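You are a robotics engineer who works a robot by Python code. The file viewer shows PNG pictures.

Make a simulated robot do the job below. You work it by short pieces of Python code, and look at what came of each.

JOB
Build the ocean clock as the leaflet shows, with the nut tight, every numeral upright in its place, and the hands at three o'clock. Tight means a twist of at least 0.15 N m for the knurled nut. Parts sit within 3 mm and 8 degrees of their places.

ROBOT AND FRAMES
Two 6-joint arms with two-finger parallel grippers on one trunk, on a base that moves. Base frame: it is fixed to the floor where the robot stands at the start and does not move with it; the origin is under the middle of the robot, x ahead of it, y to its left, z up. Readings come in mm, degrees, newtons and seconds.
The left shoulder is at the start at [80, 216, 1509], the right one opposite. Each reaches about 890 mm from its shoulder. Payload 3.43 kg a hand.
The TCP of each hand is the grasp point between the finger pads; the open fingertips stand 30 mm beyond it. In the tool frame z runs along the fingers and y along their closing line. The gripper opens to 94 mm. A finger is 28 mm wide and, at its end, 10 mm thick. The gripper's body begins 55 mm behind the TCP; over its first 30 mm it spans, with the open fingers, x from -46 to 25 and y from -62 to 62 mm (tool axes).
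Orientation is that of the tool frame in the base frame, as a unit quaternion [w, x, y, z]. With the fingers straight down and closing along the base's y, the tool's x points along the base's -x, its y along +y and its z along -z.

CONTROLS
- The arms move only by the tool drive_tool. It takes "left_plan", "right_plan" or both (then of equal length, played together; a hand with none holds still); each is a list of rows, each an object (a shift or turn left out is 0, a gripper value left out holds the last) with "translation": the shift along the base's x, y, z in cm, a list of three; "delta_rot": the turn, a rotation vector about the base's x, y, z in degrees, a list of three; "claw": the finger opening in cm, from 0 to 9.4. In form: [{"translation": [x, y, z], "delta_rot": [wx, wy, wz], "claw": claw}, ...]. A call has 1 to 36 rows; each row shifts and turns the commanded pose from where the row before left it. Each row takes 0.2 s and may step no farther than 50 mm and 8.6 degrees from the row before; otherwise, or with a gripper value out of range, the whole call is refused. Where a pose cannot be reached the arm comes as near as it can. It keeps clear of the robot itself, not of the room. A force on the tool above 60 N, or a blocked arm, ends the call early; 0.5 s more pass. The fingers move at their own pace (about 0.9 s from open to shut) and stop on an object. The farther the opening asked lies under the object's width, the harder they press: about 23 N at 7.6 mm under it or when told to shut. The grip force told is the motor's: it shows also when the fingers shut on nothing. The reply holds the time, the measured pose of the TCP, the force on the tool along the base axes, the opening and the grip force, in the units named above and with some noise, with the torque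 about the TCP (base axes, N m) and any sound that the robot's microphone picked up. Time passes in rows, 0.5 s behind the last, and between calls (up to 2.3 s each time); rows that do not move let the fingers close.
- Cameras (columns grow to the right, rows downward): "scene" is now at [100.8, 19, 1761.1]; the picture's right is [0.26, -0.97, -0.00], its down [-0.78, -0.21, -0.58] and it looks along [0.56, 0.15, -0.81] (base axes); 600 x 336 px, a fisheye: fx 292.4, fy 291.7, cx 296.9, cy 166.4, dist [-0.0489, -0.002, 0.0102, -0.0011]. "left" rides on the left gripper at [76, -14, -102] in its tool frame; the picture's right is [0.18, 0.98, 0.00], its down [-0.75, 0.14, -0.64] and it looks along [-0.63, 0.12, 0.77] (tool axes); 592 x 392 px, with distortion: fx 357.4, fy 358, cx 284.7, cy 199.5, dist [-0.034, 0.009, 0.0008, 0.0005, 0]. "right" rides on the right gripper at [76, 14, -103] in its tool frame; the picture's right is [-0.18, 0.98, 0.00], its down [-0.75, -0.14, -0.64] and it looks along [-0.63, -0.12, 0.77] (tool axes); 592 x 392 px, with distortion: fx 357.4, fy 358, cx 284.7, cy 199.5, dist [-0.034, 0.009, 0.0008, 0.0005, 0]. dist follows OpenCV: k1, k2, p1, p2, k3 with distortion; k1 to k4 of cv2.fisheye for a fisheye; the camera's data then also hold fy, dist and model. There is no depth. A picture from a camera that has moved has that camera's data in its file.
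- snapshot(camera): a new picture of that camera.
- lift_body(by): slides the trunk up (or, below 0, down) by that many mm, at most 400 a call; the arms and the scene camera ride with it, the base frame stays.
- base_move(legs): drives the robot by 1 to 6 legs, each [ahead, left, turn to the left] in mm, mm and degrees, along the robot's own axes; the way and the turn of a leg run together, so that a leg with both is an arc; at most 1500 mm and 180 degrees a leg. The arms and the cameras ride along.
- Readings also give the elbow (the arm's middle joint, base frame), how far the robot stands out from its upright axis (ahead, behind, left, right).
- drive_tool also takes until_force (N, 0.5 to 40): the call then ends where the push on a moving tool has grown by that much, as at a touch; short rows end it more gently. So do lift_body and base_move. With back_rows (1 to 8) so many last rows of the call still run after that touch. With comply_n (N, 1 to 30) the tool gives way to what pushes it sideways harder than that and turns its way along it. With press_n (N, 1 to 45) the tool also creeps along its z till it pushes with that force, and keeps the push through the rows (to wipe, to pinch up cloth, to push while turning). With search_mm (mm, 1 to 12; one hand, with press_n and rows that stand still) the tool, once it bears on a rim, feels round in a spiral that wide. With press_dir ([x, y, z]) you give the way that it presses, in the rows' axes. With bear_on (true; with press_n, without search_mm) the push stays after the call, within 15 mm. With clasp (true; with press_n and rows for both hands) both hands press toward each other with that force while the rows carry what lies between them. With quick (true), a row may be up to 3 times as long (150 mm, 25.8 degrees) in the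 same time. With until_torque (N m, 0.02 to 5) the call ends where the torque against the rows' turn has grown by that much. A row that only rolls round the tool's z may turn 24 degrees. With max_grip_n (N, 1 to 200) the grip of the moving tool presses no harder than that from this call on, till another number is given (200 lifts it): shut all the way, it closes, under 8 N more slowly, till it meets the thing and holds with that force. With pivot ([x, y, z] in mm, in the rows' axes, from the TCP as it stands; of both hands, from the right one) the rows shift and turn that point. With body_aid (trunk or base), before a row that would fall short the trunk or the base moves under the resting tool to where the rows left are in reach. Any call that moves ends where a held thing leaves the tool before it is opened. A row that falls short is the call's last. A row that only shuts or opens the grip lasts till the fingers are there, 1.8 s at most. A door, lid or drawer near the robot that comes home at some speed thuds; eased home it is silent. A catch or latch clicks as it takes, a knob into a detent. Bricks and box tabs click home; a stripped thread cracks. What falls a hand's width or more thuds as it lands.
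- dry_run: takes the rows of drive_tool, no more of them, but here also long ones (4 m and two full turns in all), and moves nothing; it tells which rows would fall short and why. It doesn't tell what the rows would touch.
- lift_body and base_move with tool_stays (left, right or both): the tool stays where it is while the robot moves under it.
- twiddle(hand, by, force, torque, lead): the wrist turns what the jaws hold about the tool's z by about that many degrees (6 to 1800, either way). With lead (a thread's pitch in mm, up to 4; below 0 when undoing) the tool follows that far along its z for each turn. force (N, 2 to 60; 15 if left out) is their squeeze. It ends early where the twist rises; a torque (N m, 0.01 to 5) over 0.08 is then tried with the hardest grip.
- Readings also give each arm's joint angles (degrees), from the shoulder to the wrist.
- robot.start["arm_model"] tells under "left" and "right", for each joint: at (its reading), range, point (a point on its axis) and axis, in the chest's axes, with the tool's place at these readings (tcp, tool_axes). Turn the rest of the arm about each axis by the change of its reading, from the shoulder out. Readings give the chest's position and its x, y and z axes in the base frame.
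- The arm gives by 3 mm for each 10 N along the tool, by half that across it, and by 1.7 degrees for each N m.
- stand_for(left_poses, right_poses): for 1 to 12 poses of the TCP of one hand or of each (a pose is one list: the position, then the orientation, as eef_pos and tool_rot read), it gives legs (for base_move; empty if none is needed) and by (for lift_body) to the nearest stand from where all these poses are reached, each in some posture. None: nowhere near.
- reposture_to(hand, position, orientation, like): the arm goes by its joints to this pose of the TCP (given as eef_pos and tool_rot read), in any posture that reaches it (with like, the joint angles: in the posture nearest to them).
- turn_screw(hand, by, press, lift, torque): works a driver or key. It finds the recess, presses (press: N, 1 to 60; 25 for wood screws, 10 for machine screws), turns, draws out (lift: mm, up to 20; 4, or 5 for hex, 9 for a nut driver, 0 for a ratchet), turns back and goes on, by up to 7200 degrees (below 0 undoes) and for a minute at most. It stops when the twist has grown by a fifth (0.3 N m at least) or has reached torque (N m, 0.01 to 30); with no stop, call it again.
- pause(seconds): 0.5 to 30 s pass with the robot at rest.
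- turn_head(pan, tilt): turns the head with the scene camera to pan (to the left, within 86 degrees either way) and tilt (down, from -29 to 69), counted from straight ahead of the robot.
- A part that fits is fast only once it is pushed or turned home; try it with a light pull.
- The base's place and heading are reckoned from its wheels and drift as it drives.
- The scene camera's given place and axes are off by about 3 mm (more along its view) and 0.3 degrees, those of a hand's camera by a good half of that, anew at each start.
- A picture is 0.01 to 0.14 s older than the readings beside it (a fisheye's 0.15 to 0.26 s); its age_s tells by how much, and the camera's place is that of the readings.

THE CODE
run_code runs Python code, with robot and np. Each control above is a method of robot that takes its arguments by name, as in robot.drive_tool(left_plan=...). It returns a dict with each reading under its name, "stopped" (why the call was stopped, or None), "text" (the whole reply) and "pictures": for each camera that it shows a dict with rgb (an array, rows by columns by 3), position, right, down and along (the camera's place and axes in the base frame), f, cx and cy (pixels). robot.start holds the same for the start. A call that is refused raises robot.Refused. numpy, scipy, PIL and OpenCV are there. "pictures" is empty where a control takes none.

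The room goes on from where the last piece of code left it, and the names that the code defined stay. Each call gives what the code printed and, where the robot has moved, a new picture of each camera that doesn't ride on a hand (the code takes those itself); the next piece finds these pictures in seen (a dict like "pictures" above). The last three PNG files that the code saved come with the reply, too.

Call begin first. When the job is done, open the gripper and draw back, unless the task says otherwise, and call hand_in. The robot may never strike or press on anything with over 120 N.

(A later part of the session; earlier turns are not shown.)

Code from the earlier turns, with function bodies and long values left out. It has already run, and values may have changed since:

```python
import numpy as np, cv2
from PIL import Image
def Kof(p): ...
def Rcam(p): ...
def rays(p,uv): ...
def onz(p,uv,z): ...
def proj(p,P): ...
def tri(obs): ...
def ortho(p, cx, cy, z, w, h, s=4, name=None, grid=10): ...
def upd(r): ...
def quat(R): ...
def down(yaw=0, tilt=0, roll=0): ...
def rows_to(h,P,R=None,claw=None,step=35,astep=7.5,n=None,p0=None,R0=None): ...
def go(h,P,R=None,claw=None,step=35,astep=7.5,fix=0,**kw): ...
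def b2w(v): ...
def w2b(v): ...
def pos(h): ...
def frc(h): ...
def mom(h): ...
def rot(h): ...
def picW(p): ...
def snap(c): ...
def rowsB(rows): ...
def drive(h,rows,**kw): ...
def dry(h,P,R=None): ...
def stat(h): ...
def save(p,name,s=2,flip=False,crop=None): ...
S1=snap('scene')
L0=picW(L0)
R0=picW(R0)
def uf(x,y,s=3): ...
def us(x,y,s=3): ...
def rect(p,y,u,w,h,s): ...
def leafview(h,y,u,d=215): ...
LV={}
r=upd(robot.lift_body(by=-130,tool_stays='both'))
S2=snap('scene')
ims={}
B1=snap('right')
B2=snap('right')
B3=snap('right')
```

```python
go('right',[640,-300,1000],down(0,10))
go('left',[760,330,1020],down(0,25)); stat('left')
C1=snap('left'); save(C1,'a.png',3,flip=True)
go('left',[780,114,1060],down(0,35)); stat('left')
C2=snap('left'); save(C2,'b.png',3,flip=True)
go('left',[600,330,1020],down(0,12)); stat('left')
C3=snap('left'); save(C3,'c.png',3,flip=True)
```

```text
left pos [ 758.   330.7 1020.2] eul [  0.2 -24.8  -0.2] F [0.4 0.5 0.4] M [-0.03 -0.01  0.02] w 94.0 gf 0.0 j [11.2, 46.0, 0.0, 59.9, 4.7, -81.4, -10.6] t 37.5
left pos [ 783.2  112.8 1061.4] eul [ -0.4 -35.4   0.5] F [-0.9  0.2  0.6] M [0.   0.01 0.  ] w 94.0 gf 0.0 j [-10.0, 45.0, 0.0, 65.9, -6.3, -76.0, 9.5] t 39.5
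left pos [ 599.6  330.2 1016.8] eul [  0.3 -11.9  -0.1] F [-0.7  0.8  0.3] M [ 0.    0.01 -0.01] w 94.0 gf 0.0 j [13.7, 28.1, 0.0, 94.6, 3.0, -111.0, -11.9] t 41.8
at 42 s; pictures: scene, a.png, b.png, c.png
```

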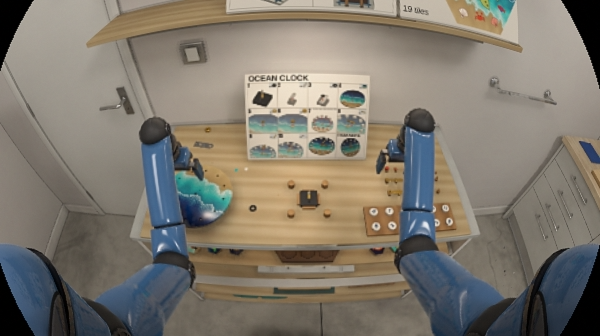

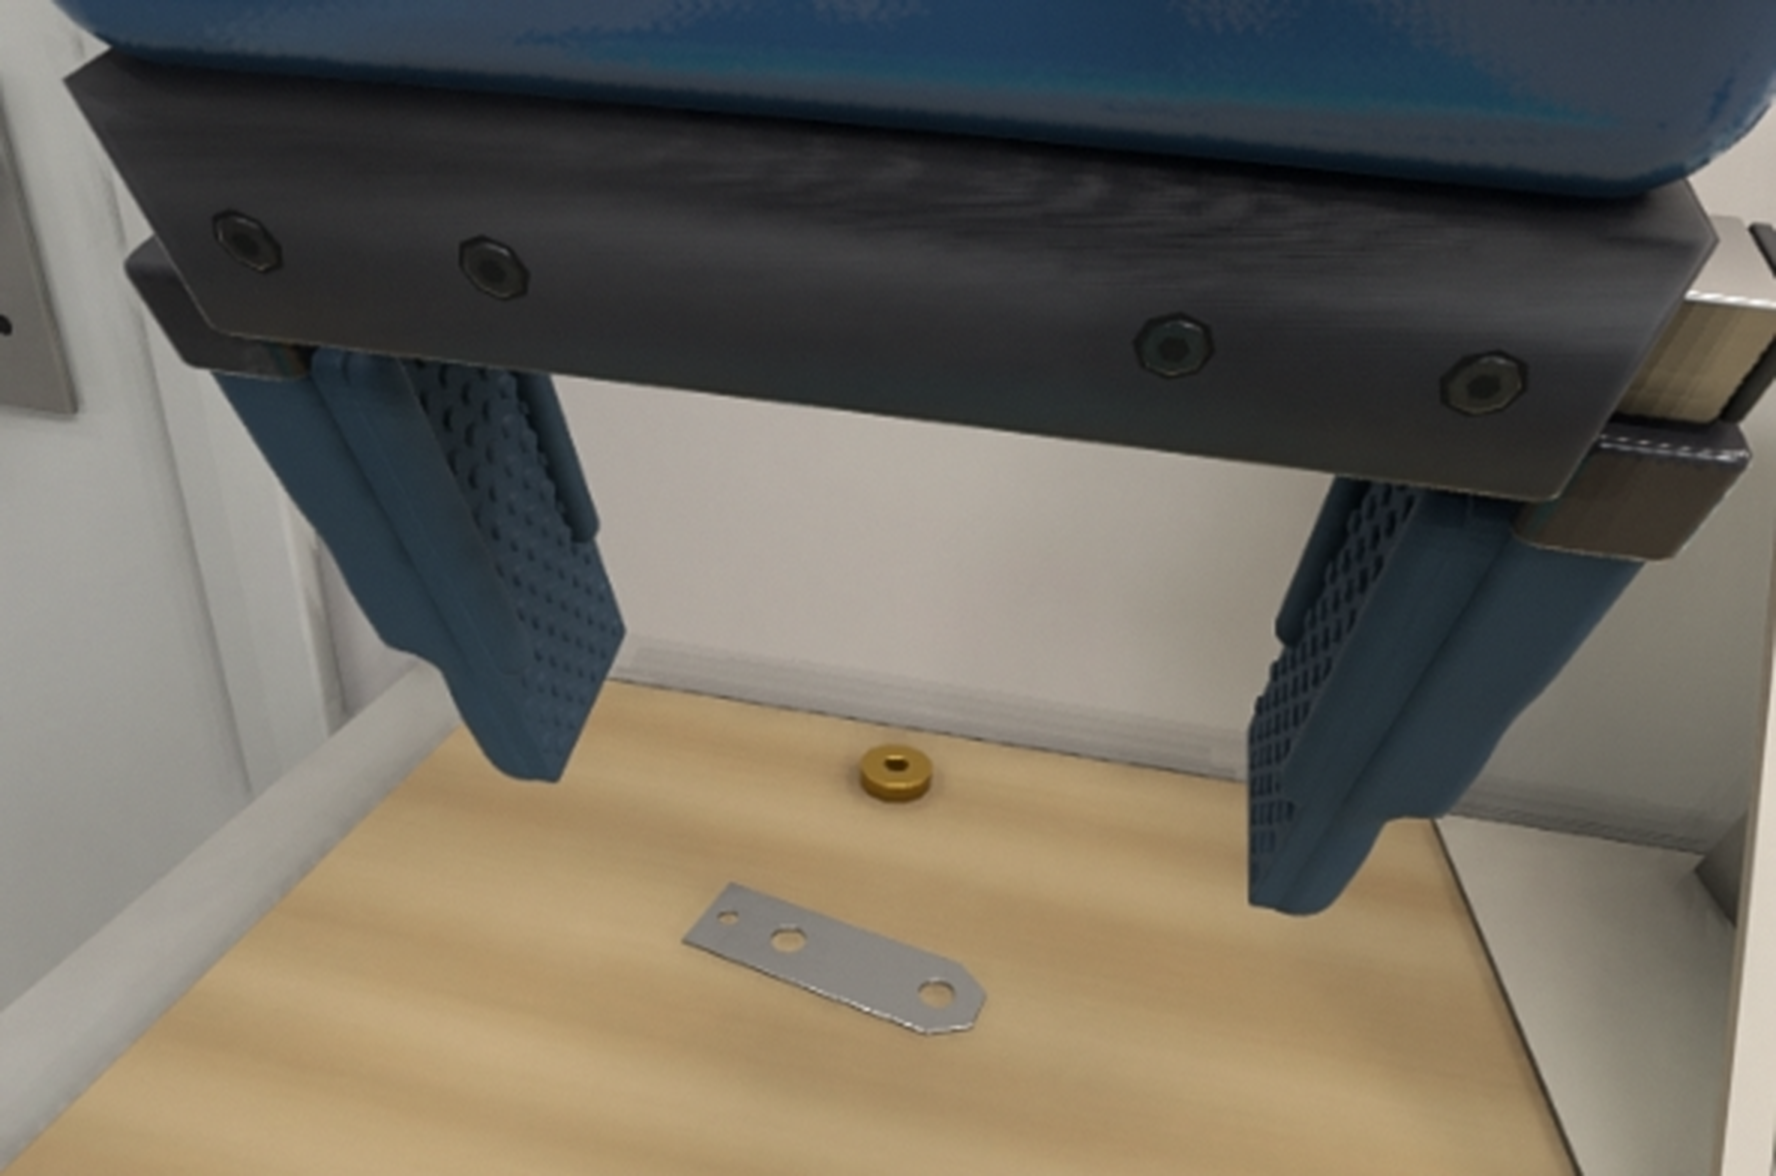

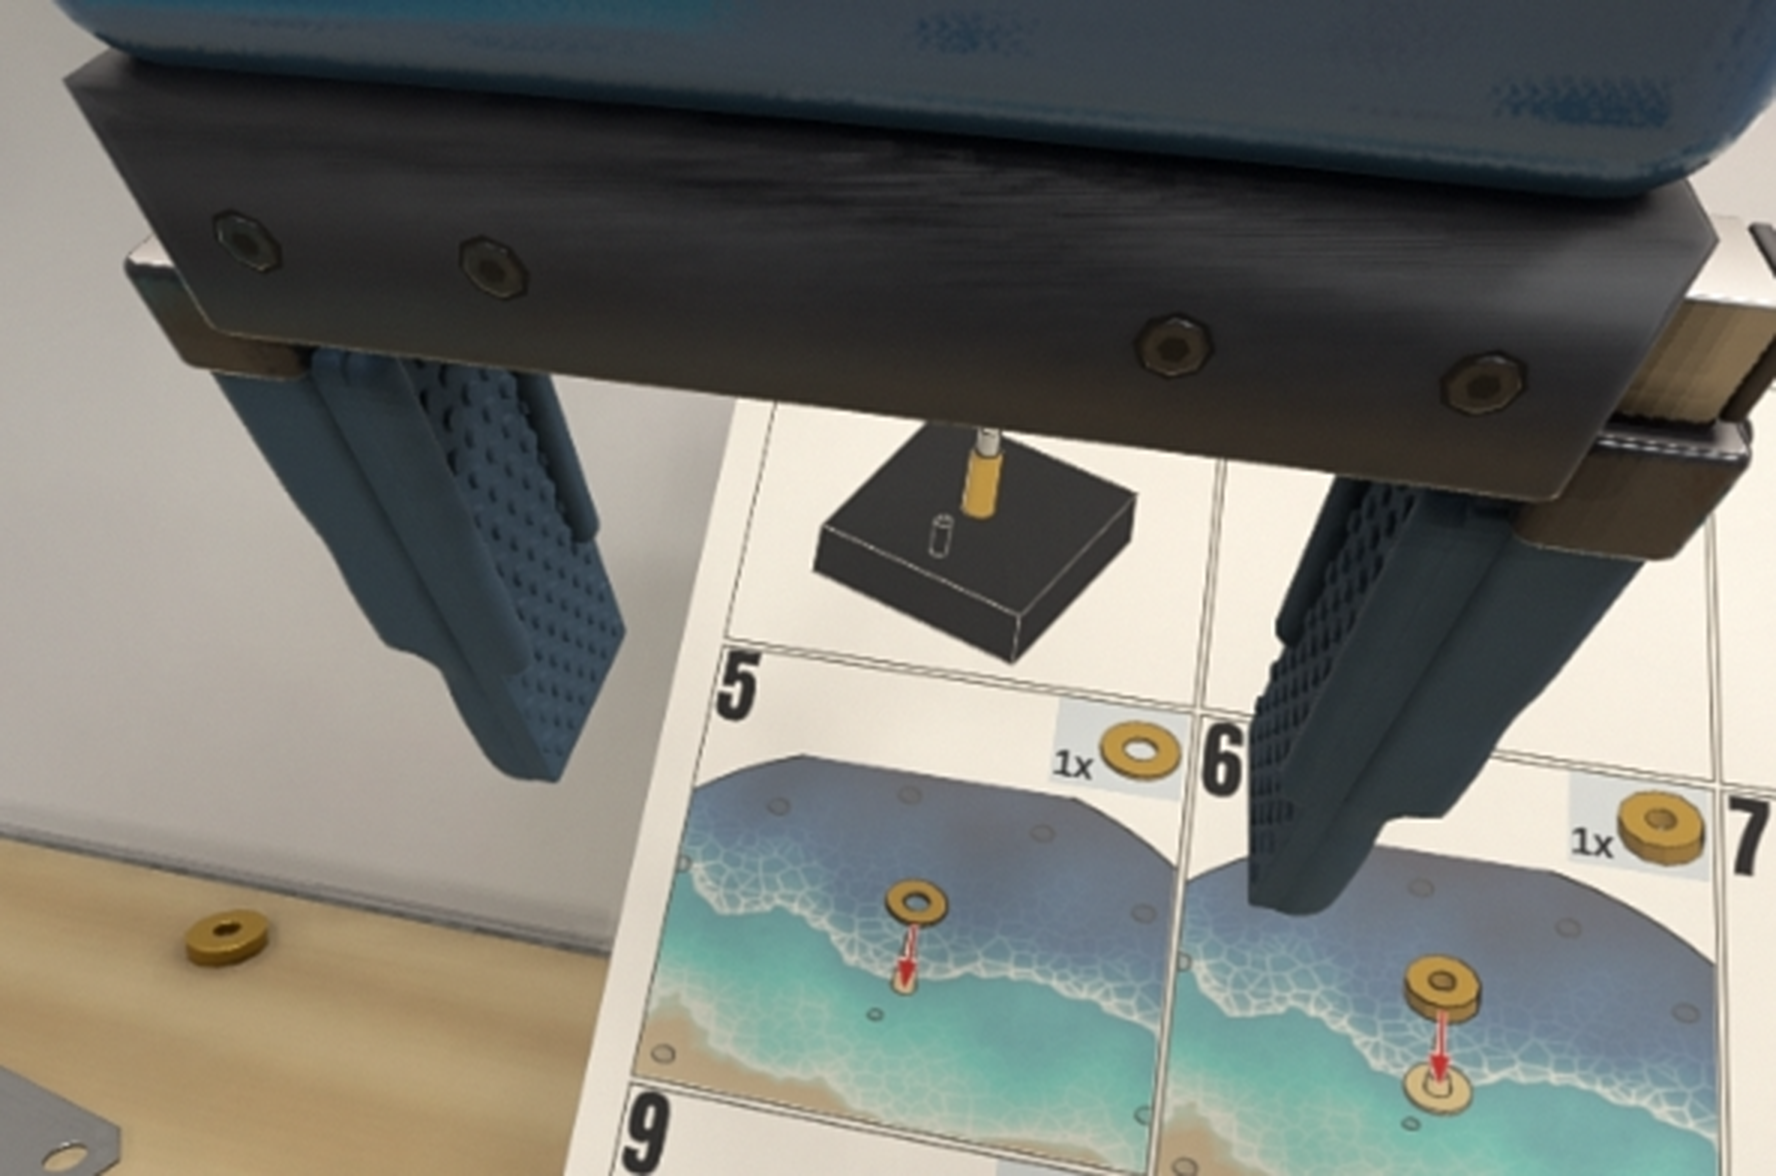

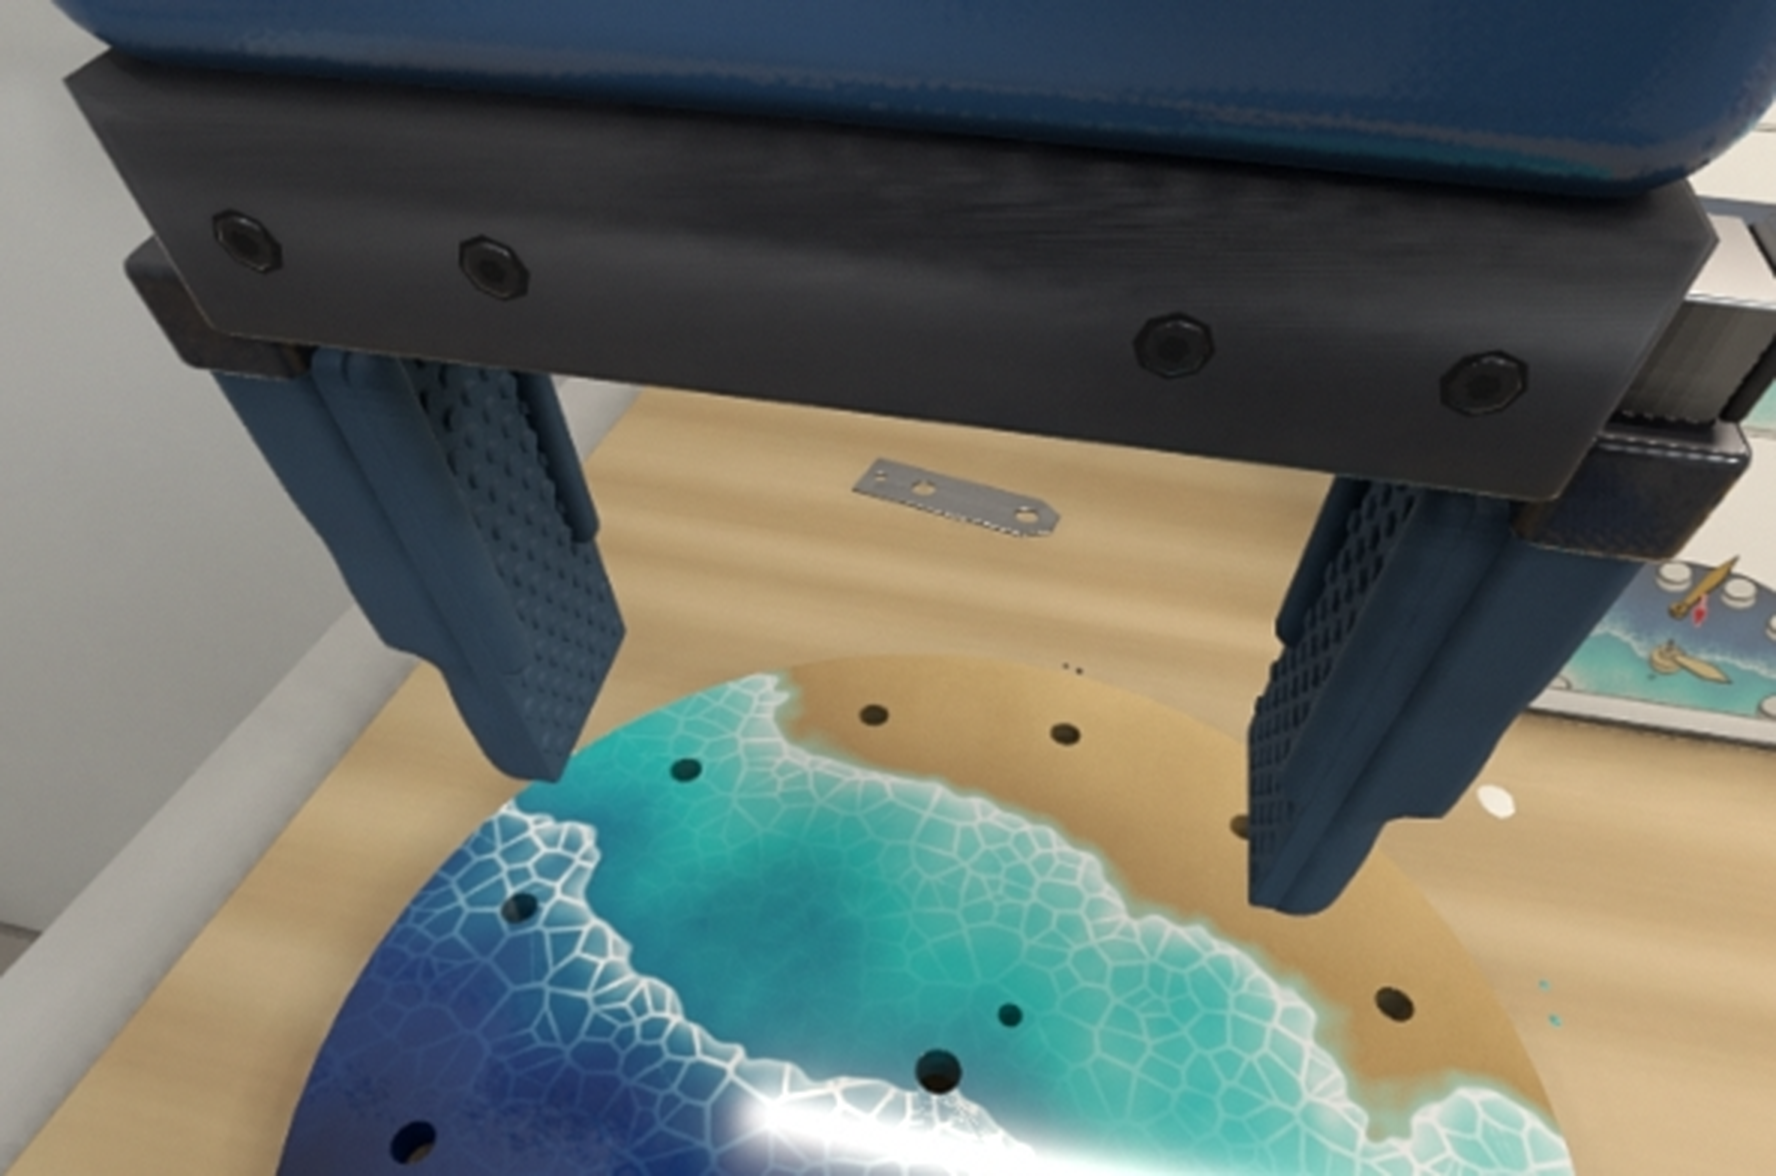

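```python
print(tri([(C1,uf(788,939)),(C3,uf(922,488))]))
print(tri([(C1,uf(937,991)),(C3,uf(1028,514))]))
print(tri([(C1,uf(896,764)),(C2,uf(227,929))]))
print(tri([(B1,uf(849,839)),(B2,uf(248,930)),(B3,uf(1601,410))]))
print(tri([(B1,uf(1555,876)),(B2,uf(968,990))]))
go('left',[520,330,990],down(0,15)); stat('left')
C4=snap('left'); save(C4,'a.png',2,flip=True)
go('left',[480,130,980],down(0,15)); stat('left')
C5=snap('left'); save(C5,'b.png',2,flip=True)
go('left',[660,170,1000],down(0,5)); stat('left')
C6=snap('left'); save(C6,'c.png',2,flip=True)
```

```text
(array([863.7902626 , 371.22547459, 860.62074485]), [0.07, 0.07])
(array([854.34031824, 327.49728456, 861.74160271]), [0.31, 0.31])
(array([943.53675452, 356.39871399, 867.88330332]), [0.44, 0.44])
(array([ 755.59883046, -293.52826772,  859.65248548]), [0.61, 0.39, 0.33])
(array([ 705.55208276, -461.19443111,  863.24990962]), [0.17, 0.17])
left pos [519.1 332.  991.4] eul [ -0.  -15.2  -0. ] F [0.6 0.1 1.2] M [-0.01 -0.03  0.  ] w 94.0 gf 0.0 j [17.0, 13.6, 0.0, 111.7, 4.7, -110.6, -14.7] t 43.0
left pos [477.8 126.9 978.2] eul [ -0.  -15.1   0.1] F [ 0.6 -0.4 -0.2] M [-0.   -0.01  0.02] w 94.0 gf 0.0 j [-14.3, 5.9, 0.0, 119.4, -4.1, -110.5, 12.4] t 44.9
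left pos [ 662.5  171.9 1002.4] eul [-0.1 -4.7 -0.1] F [0.7 0.1 0.6] M [ 0.02 -0.03  0.02] w 94.0 gf 0.1 j [-4.3, 39.2, 0.0, 72.8, -0.3, -107.3, 4.2] t 46.6
at 47 s; pictures: scene, a.png, b.png, c.png
```

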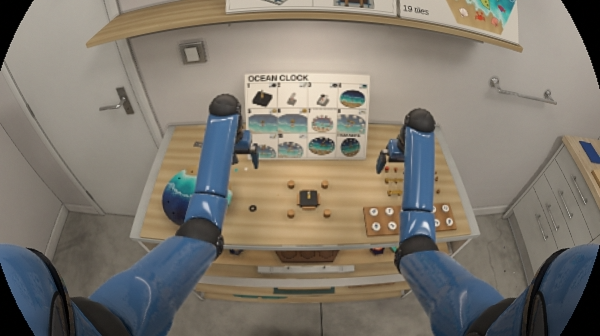

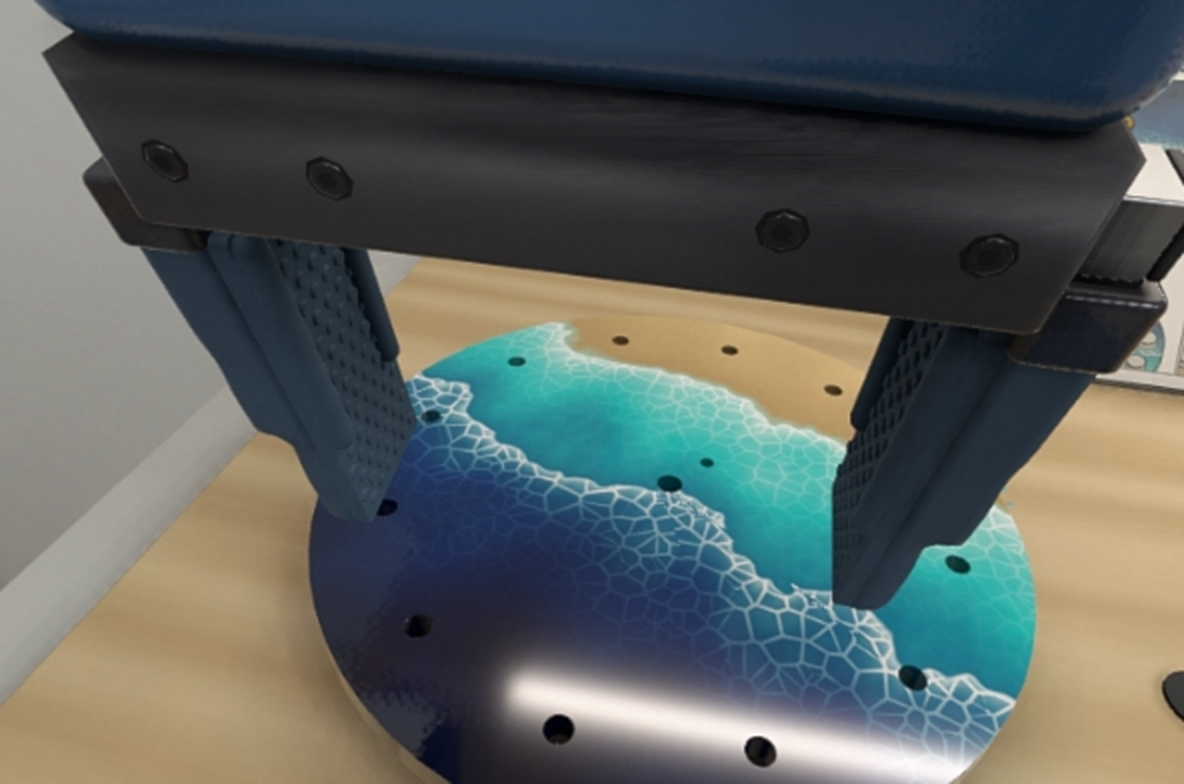

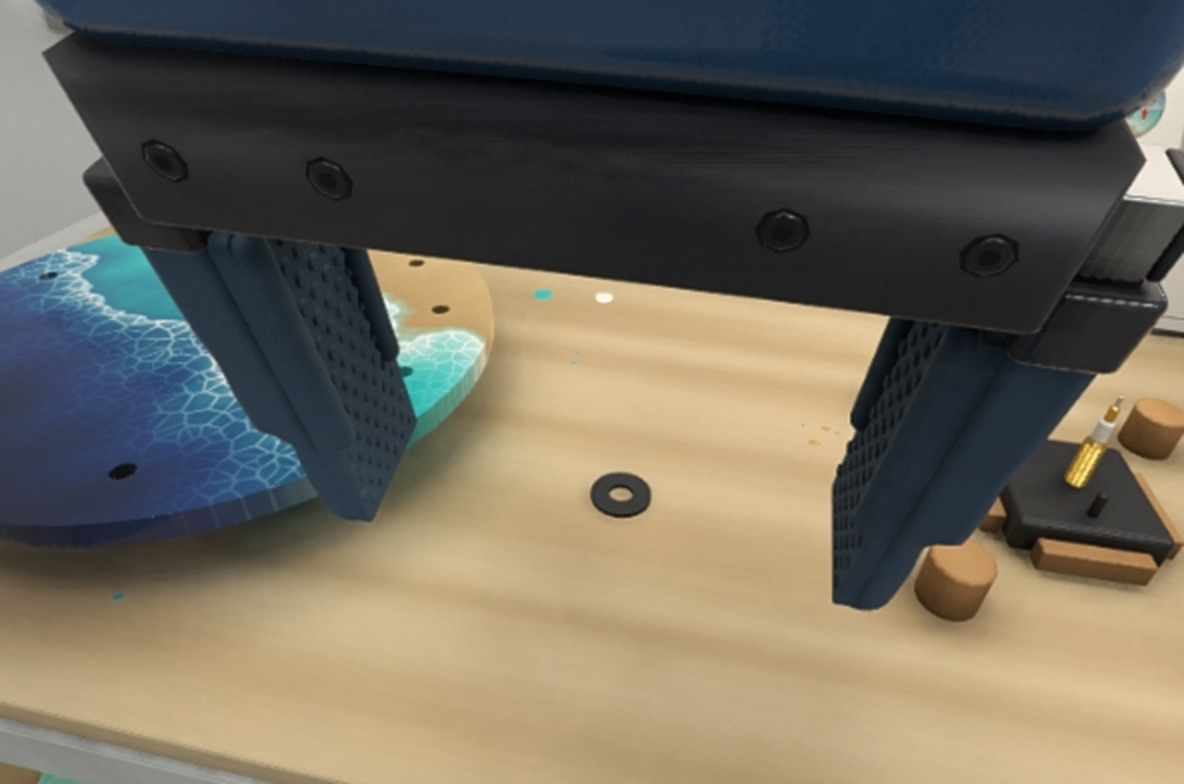

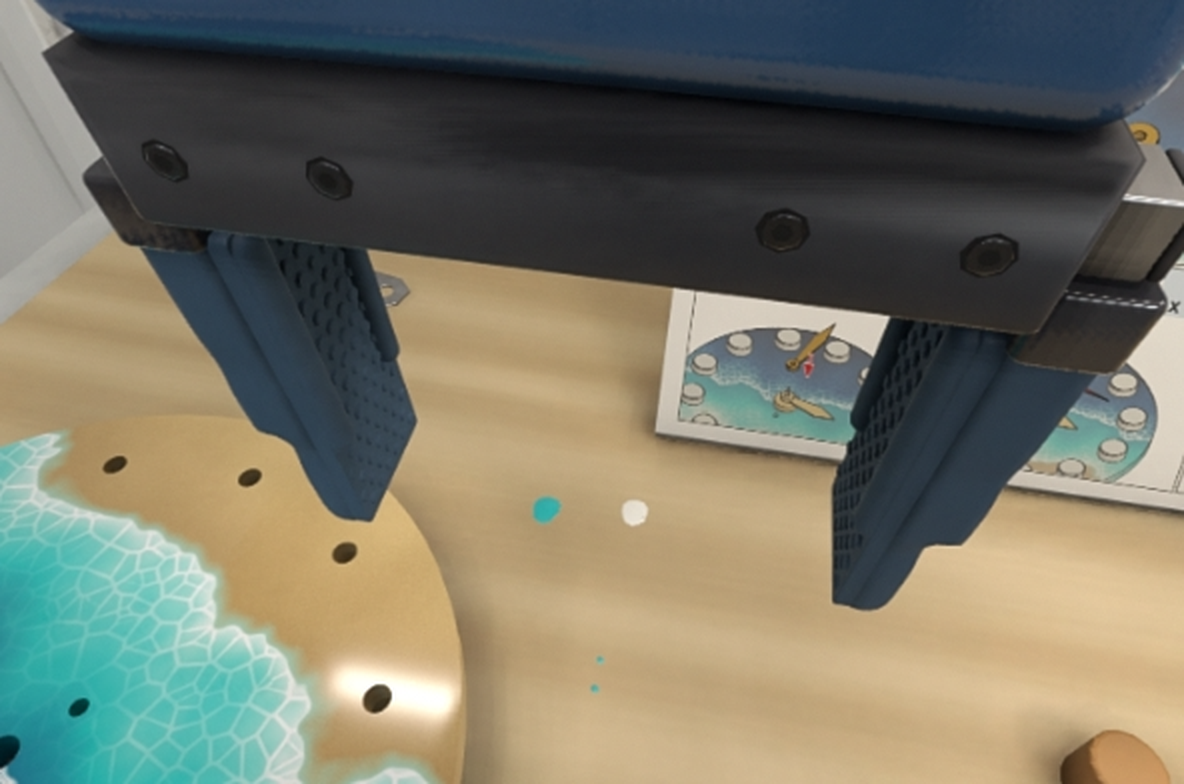

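```python
go('left',[560,480,1010],down(0,20)); stat('left')
C7=snap('left')
go('right',[760,-400,1030],down(0,25)); stat('right')
B4=snap('right'); save(B4,'a.png',2,flip=True)
go('right',[540,-430,1000],down(0,12)); stat('right')
B5=snap('right'); save(B5,'b.png',2,flip=True)
go('right',[480,-230,990],down(0,18)); stat('right')
B6=snap('right')
Image.fromarray(np.vstack([B6['rgb'][::-1,::-1],C7['rgb'][::-1,::-1]])).resize((1184,1568),Image.LANCZOS).save('c.png')
```

```text
left pos [ 560.5  477.5 1009.7] eul [ -0.1 -20.3  -0.1] F [0.  0.1 0.4] M [-0.01 -0.02 -0.04] w 94.0 gf 0.1 j [33.0, 26.3, 0.0, 94.5, 11.2, -103.5, -28.7] t 49.1
right pos [ 759.5 -400.8 1030.6] eul [ -0.1 -25.   -0.5] F [0.8 0.6 0.1] M [ 0.    0.01 -0.02] w 94.0 gf 0.2 j [17.0, 50.6, 0.0, 52.9, 6.8, -79.5, -16.9] t 51.1
right pos [ 537.7 -431.5  996.8] eul [  0.  -12.4   0.2] F [-0.5 -0.7 -0.1] M [-0.03 -0.03  0.02] w 94.0 gf 0.0 j [27.5, 23.4, 0.0, 98.2, 6.2, -110.6, -24.9] t 53.0
right pos [ 479.1 -230.3  991.3] eul [ -0.1 -17.5   0. ] F [0.3 0.4 0.6] M [ 0.04 -0.01 -0.01] w 94.0 gf 0.1 j [2.3, 4.4, 0.0, 123.3, 0.8, -110.3, -2.0] t 54.7
at 55 s; pictures: scene, a.png, b.png, c.png
```

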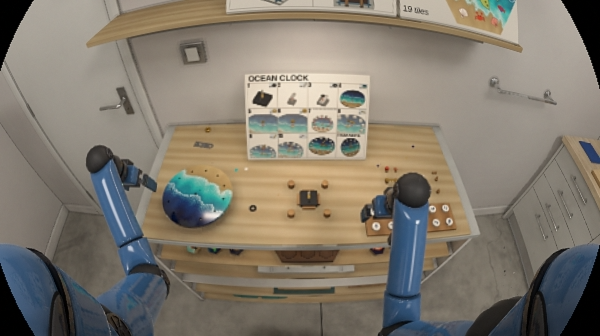

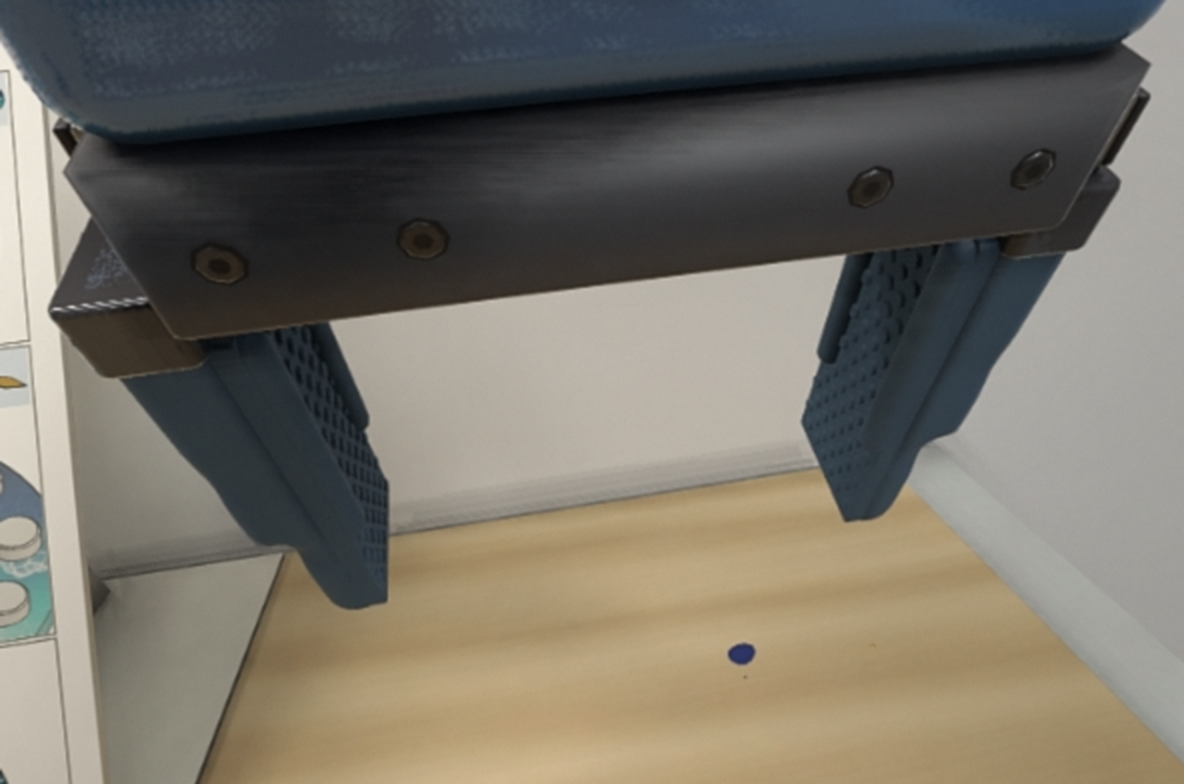

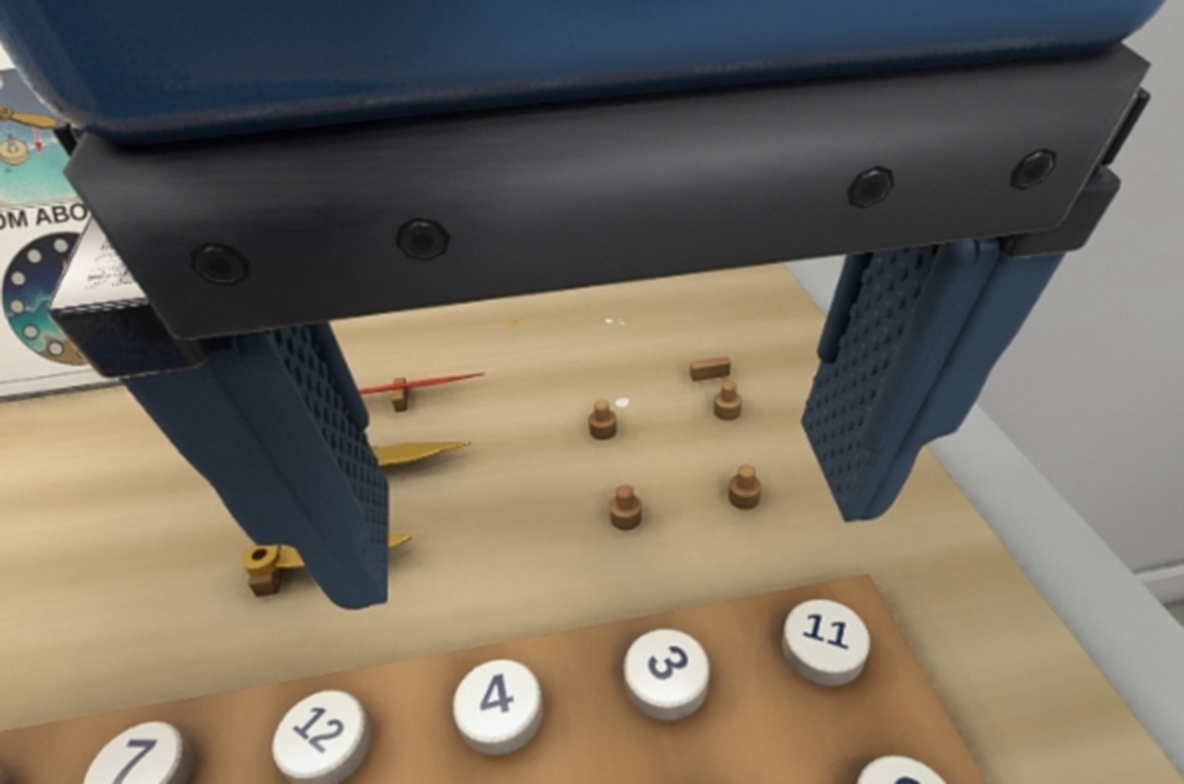

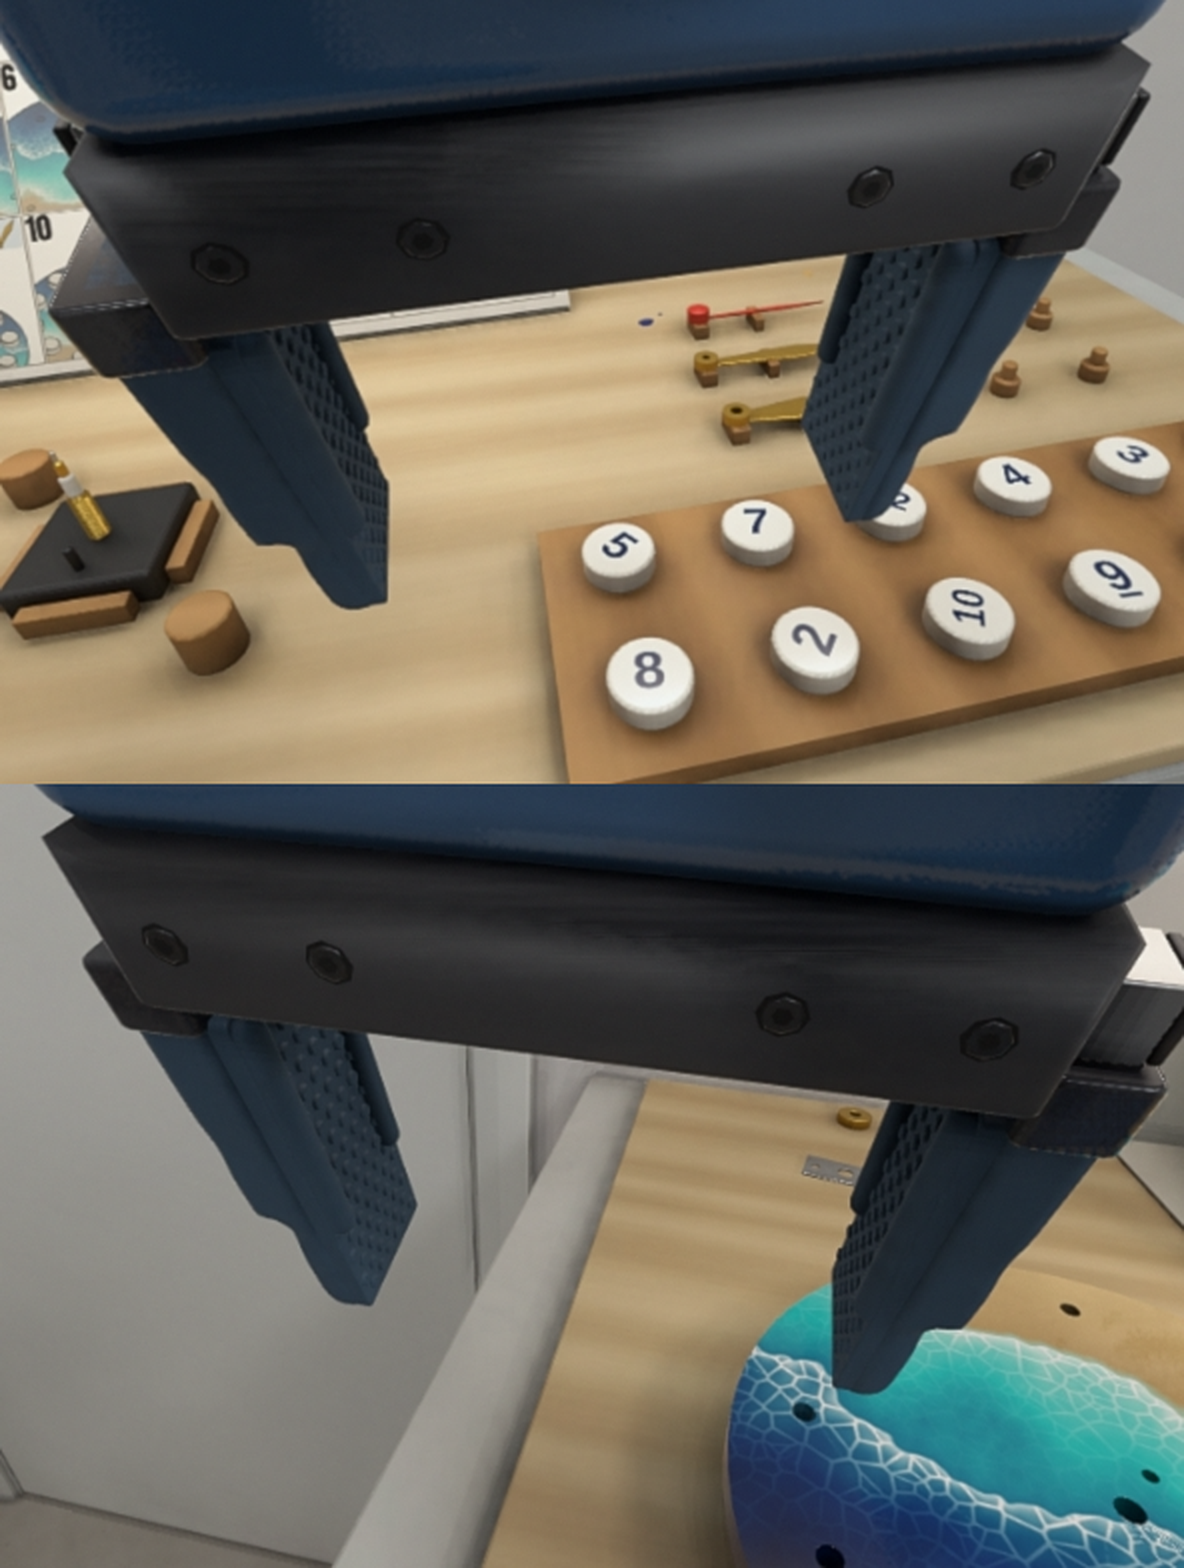

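```python
print(tri([(C3,uf(938,1071)),(C4,uf(669,483,2)),(C7,uf(1130,1510-784,2))]))
print(tri([(C3,uf(1010,1015)),(C4,uf(707,462,2)),(C6,uf(79,707,2))]))
go('left',[750,370,980],down(0,0)); stat('left')
C8=snap('left'); save(C8,'a.png',2,flip=True)
print(dry('left',[600,130,930],down(90,35)))
```

```text
(array([608.20005847, 322.04841111, 897.63739189]), [0.83, 0.27, 1.08])
(array([622.85565939, 309.82150171, 898.33318443]), [0.37, 0.5, 0.25])
  ! left hand out of reach, approached as far as the arm can: row 7 (row 7: the arm is stretched; short by 30.0 mm and 3.0 degrees)
left pos [724.9 384.  984.2] eul [ 0.  -2.4  0.2] F [-0.3  1.   0.3] M [0.05 0.01 0.01] w 94.0 gf 0.0 j [15.0, 67.0, 0.0, 14.8, 0.5, -79.3, -14.8] t 56.9
every row is in reach
at 57 s; pictures: scene, a.png
```

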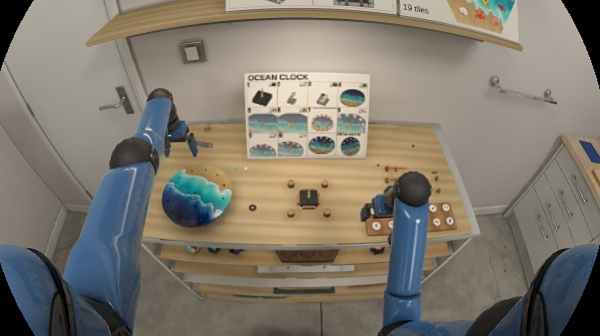

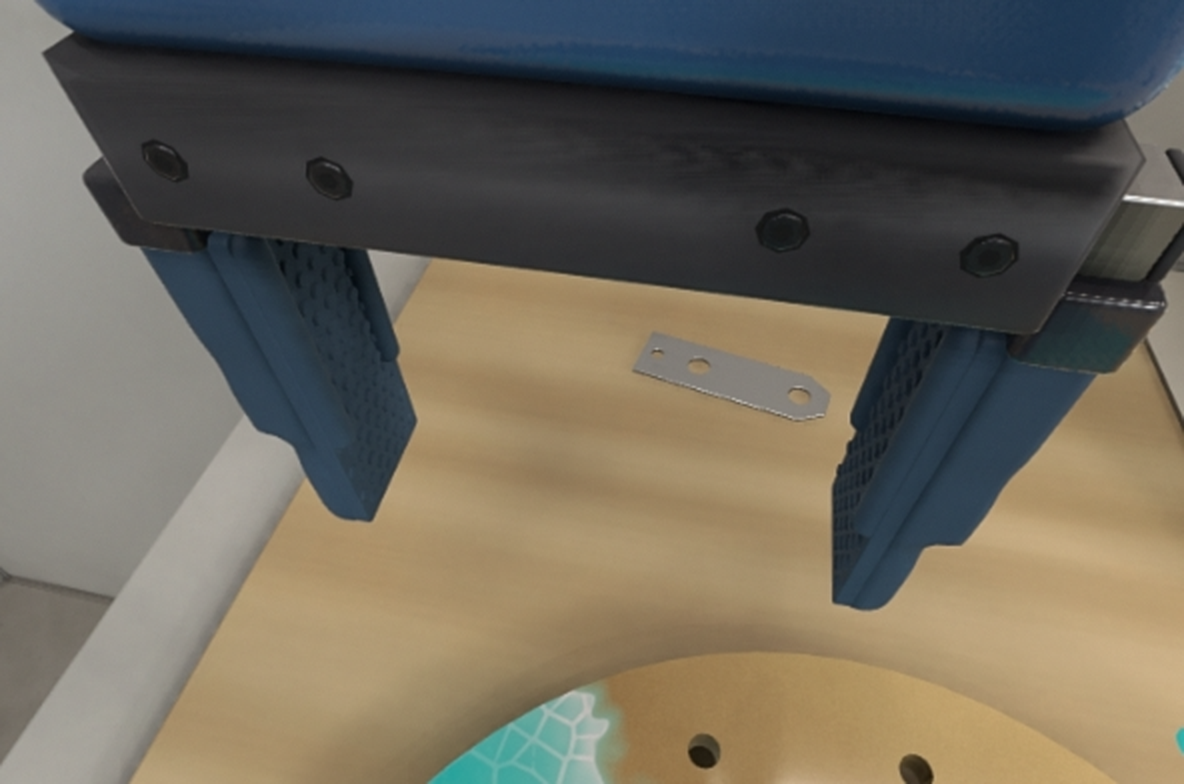

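```python
go('left',[560,330,1000],down(0,25))
print(dry('left',[430,320,960],down(0,52)))
go('left',[430,320,980],down(0,52))
go('left',[430,320,935],down(0,52)); stat('left')
C9=snap('left'); save(C9,'a.png',3,flip=True); print(C9['position'])
```

```text
left hand would fall short: row 4 (row 4: the arm would meet the robot's body; short by 11.0 mm and 2.0 degrees; the last pose is in reach with the trunk moved by -100.0 mm; with body_aid the robot looks for a place from which the rows are in reach)
  ! left hand out of reach, approached as far as the arm can: row 4 (row 4: the arm would meet the robot's body; short by 8.0 mm and 2.0 degrees)
  ! left hand out of reach, approached as far as the arm can: row 1 (row 1: the arm would meet the robot's body; short by 20.0 mm and 1.0 degrees)
left pos [437.1 320.6 976.9] eul [ -0.3 -50.5  -0. ] F [ 0.1  0.6 -0.5] M [ 0.01 -0.    0.02] w 94.0 gf 0.1 j [28.5, -19.0, 0.0, 130.8, 23.8, -66.9, -28.9] t 60.9
[309.6966     308.44541811 984.        ]
at 61 s; pictures: scene, a.png
```

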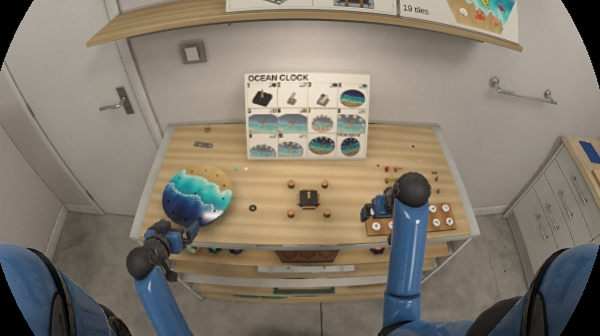

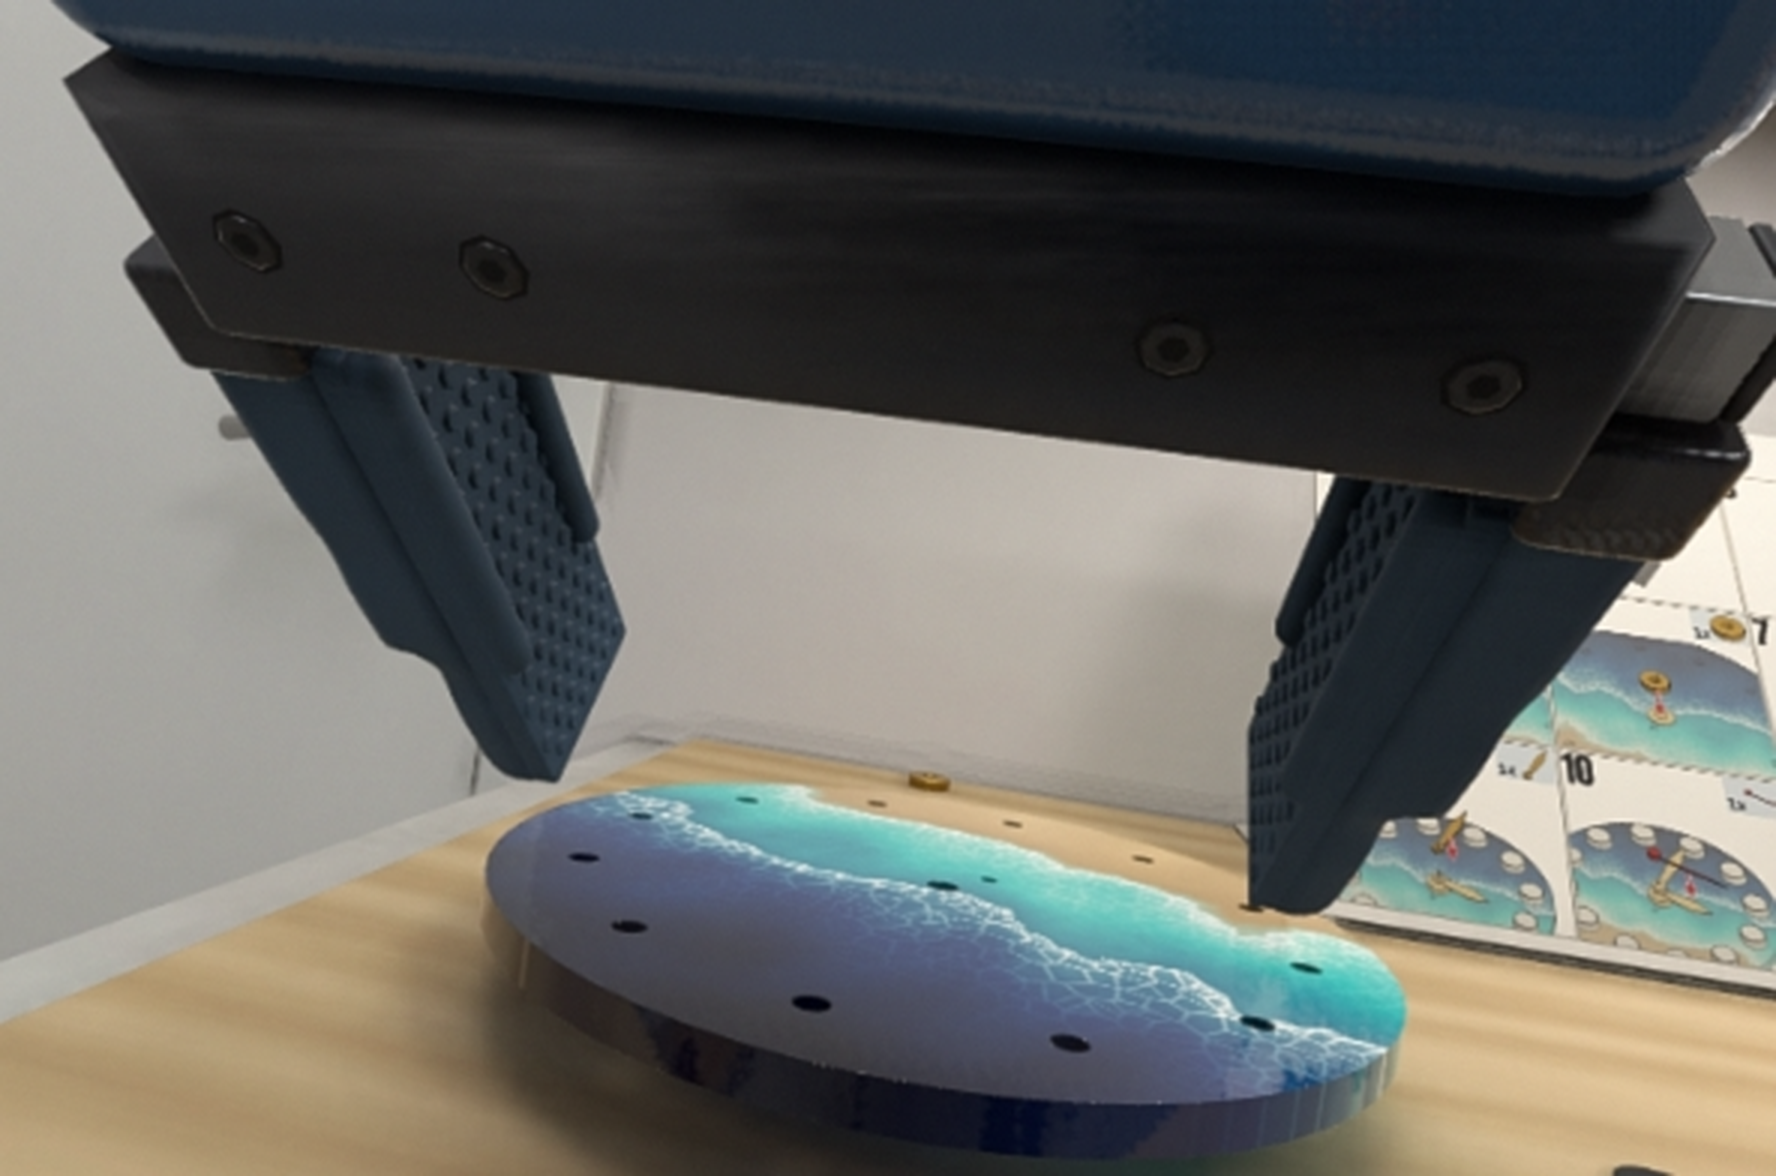

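```python
go('left',[520,330,1000],down(0,25))
def mk_mask(h):
    m=np.zeros((1176,1776),np.uint8)
    if h=='right': poly=[(0,0),(1776,0),(1776,150),(1690,300),(1610,390),(1450,660),(1340,790),(1255,795),(1190,630),(1260,395),(505,495),(595,720),(595,915),(500,925),(375,820),(170,575),(60,470),(60,180),(0,80)]
    else: poly=[(0,0),(1776,0),(1776,460),(1680,570),(1460,825),(1340,925),(1235,915),(1235,730),(1320,490),(565,390),(640,630),(570,795),(490,785),(375,650),(200,380),(110,260),(50,80)]
    cv2.fillPoly(m,[np.array(poly)],255)
    return cv2.resize(m,(592,392),interpolation=cv2.INTER_NEAREST)[::-1,::-1]==0
MASK={h:mk_mask(h) for h in('left','right')}
def mosaic(pl,cx,cy,z,w,h,s):
    W=int(w*s);H=int(h*s)
    jj,ii=np.meshgrid(np.arange(W),np.arange(H))
    P=np.c_[(cx-(ii-H/2)/s).ravel(),(cy-(jj-W/2)/s).ravel(),np.full(W*H,z)]
    out=np.zeros((H,W,3),np.uint8);best=np.zeros((H,W))
    for hh,p in pl:
        uv=proj(p,P).astype(np.float32); u=uv[:,0].reshape(H,W);v=uv[:,1].reshape(H,W)
        im=cv2.remap(p['rgb'],u,v,cv2.INTER_CUBIC)
        ok=cv2.remap(MASK[hh].astype(np.uint8),u,v,cv2.INTER_NEAREST)>0
        d=P-p['position'];n=np.linalg.norm(d,axis=1)
        ok&=((d@p['along'])/n>0.65).reshape(H,W)
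        sc=(-d[:,2]/n**3).reshape(H,W)*ok
        t=sc>best; out[t]=im[t];best[t]=sc[t]
    return out
pl=[('left',p) for p in(L0,C1,C3,C4,C5,C6,C7,C8)]+[('right',p) for p in(R0,B1,B2,B3,B4,B5,B6)]
Image.fromarray(mosaic(pl,730,-30,860,1250,600,1.5)).save('a.png')
```

```text
at 62 s; pictures: scene, a.png
```

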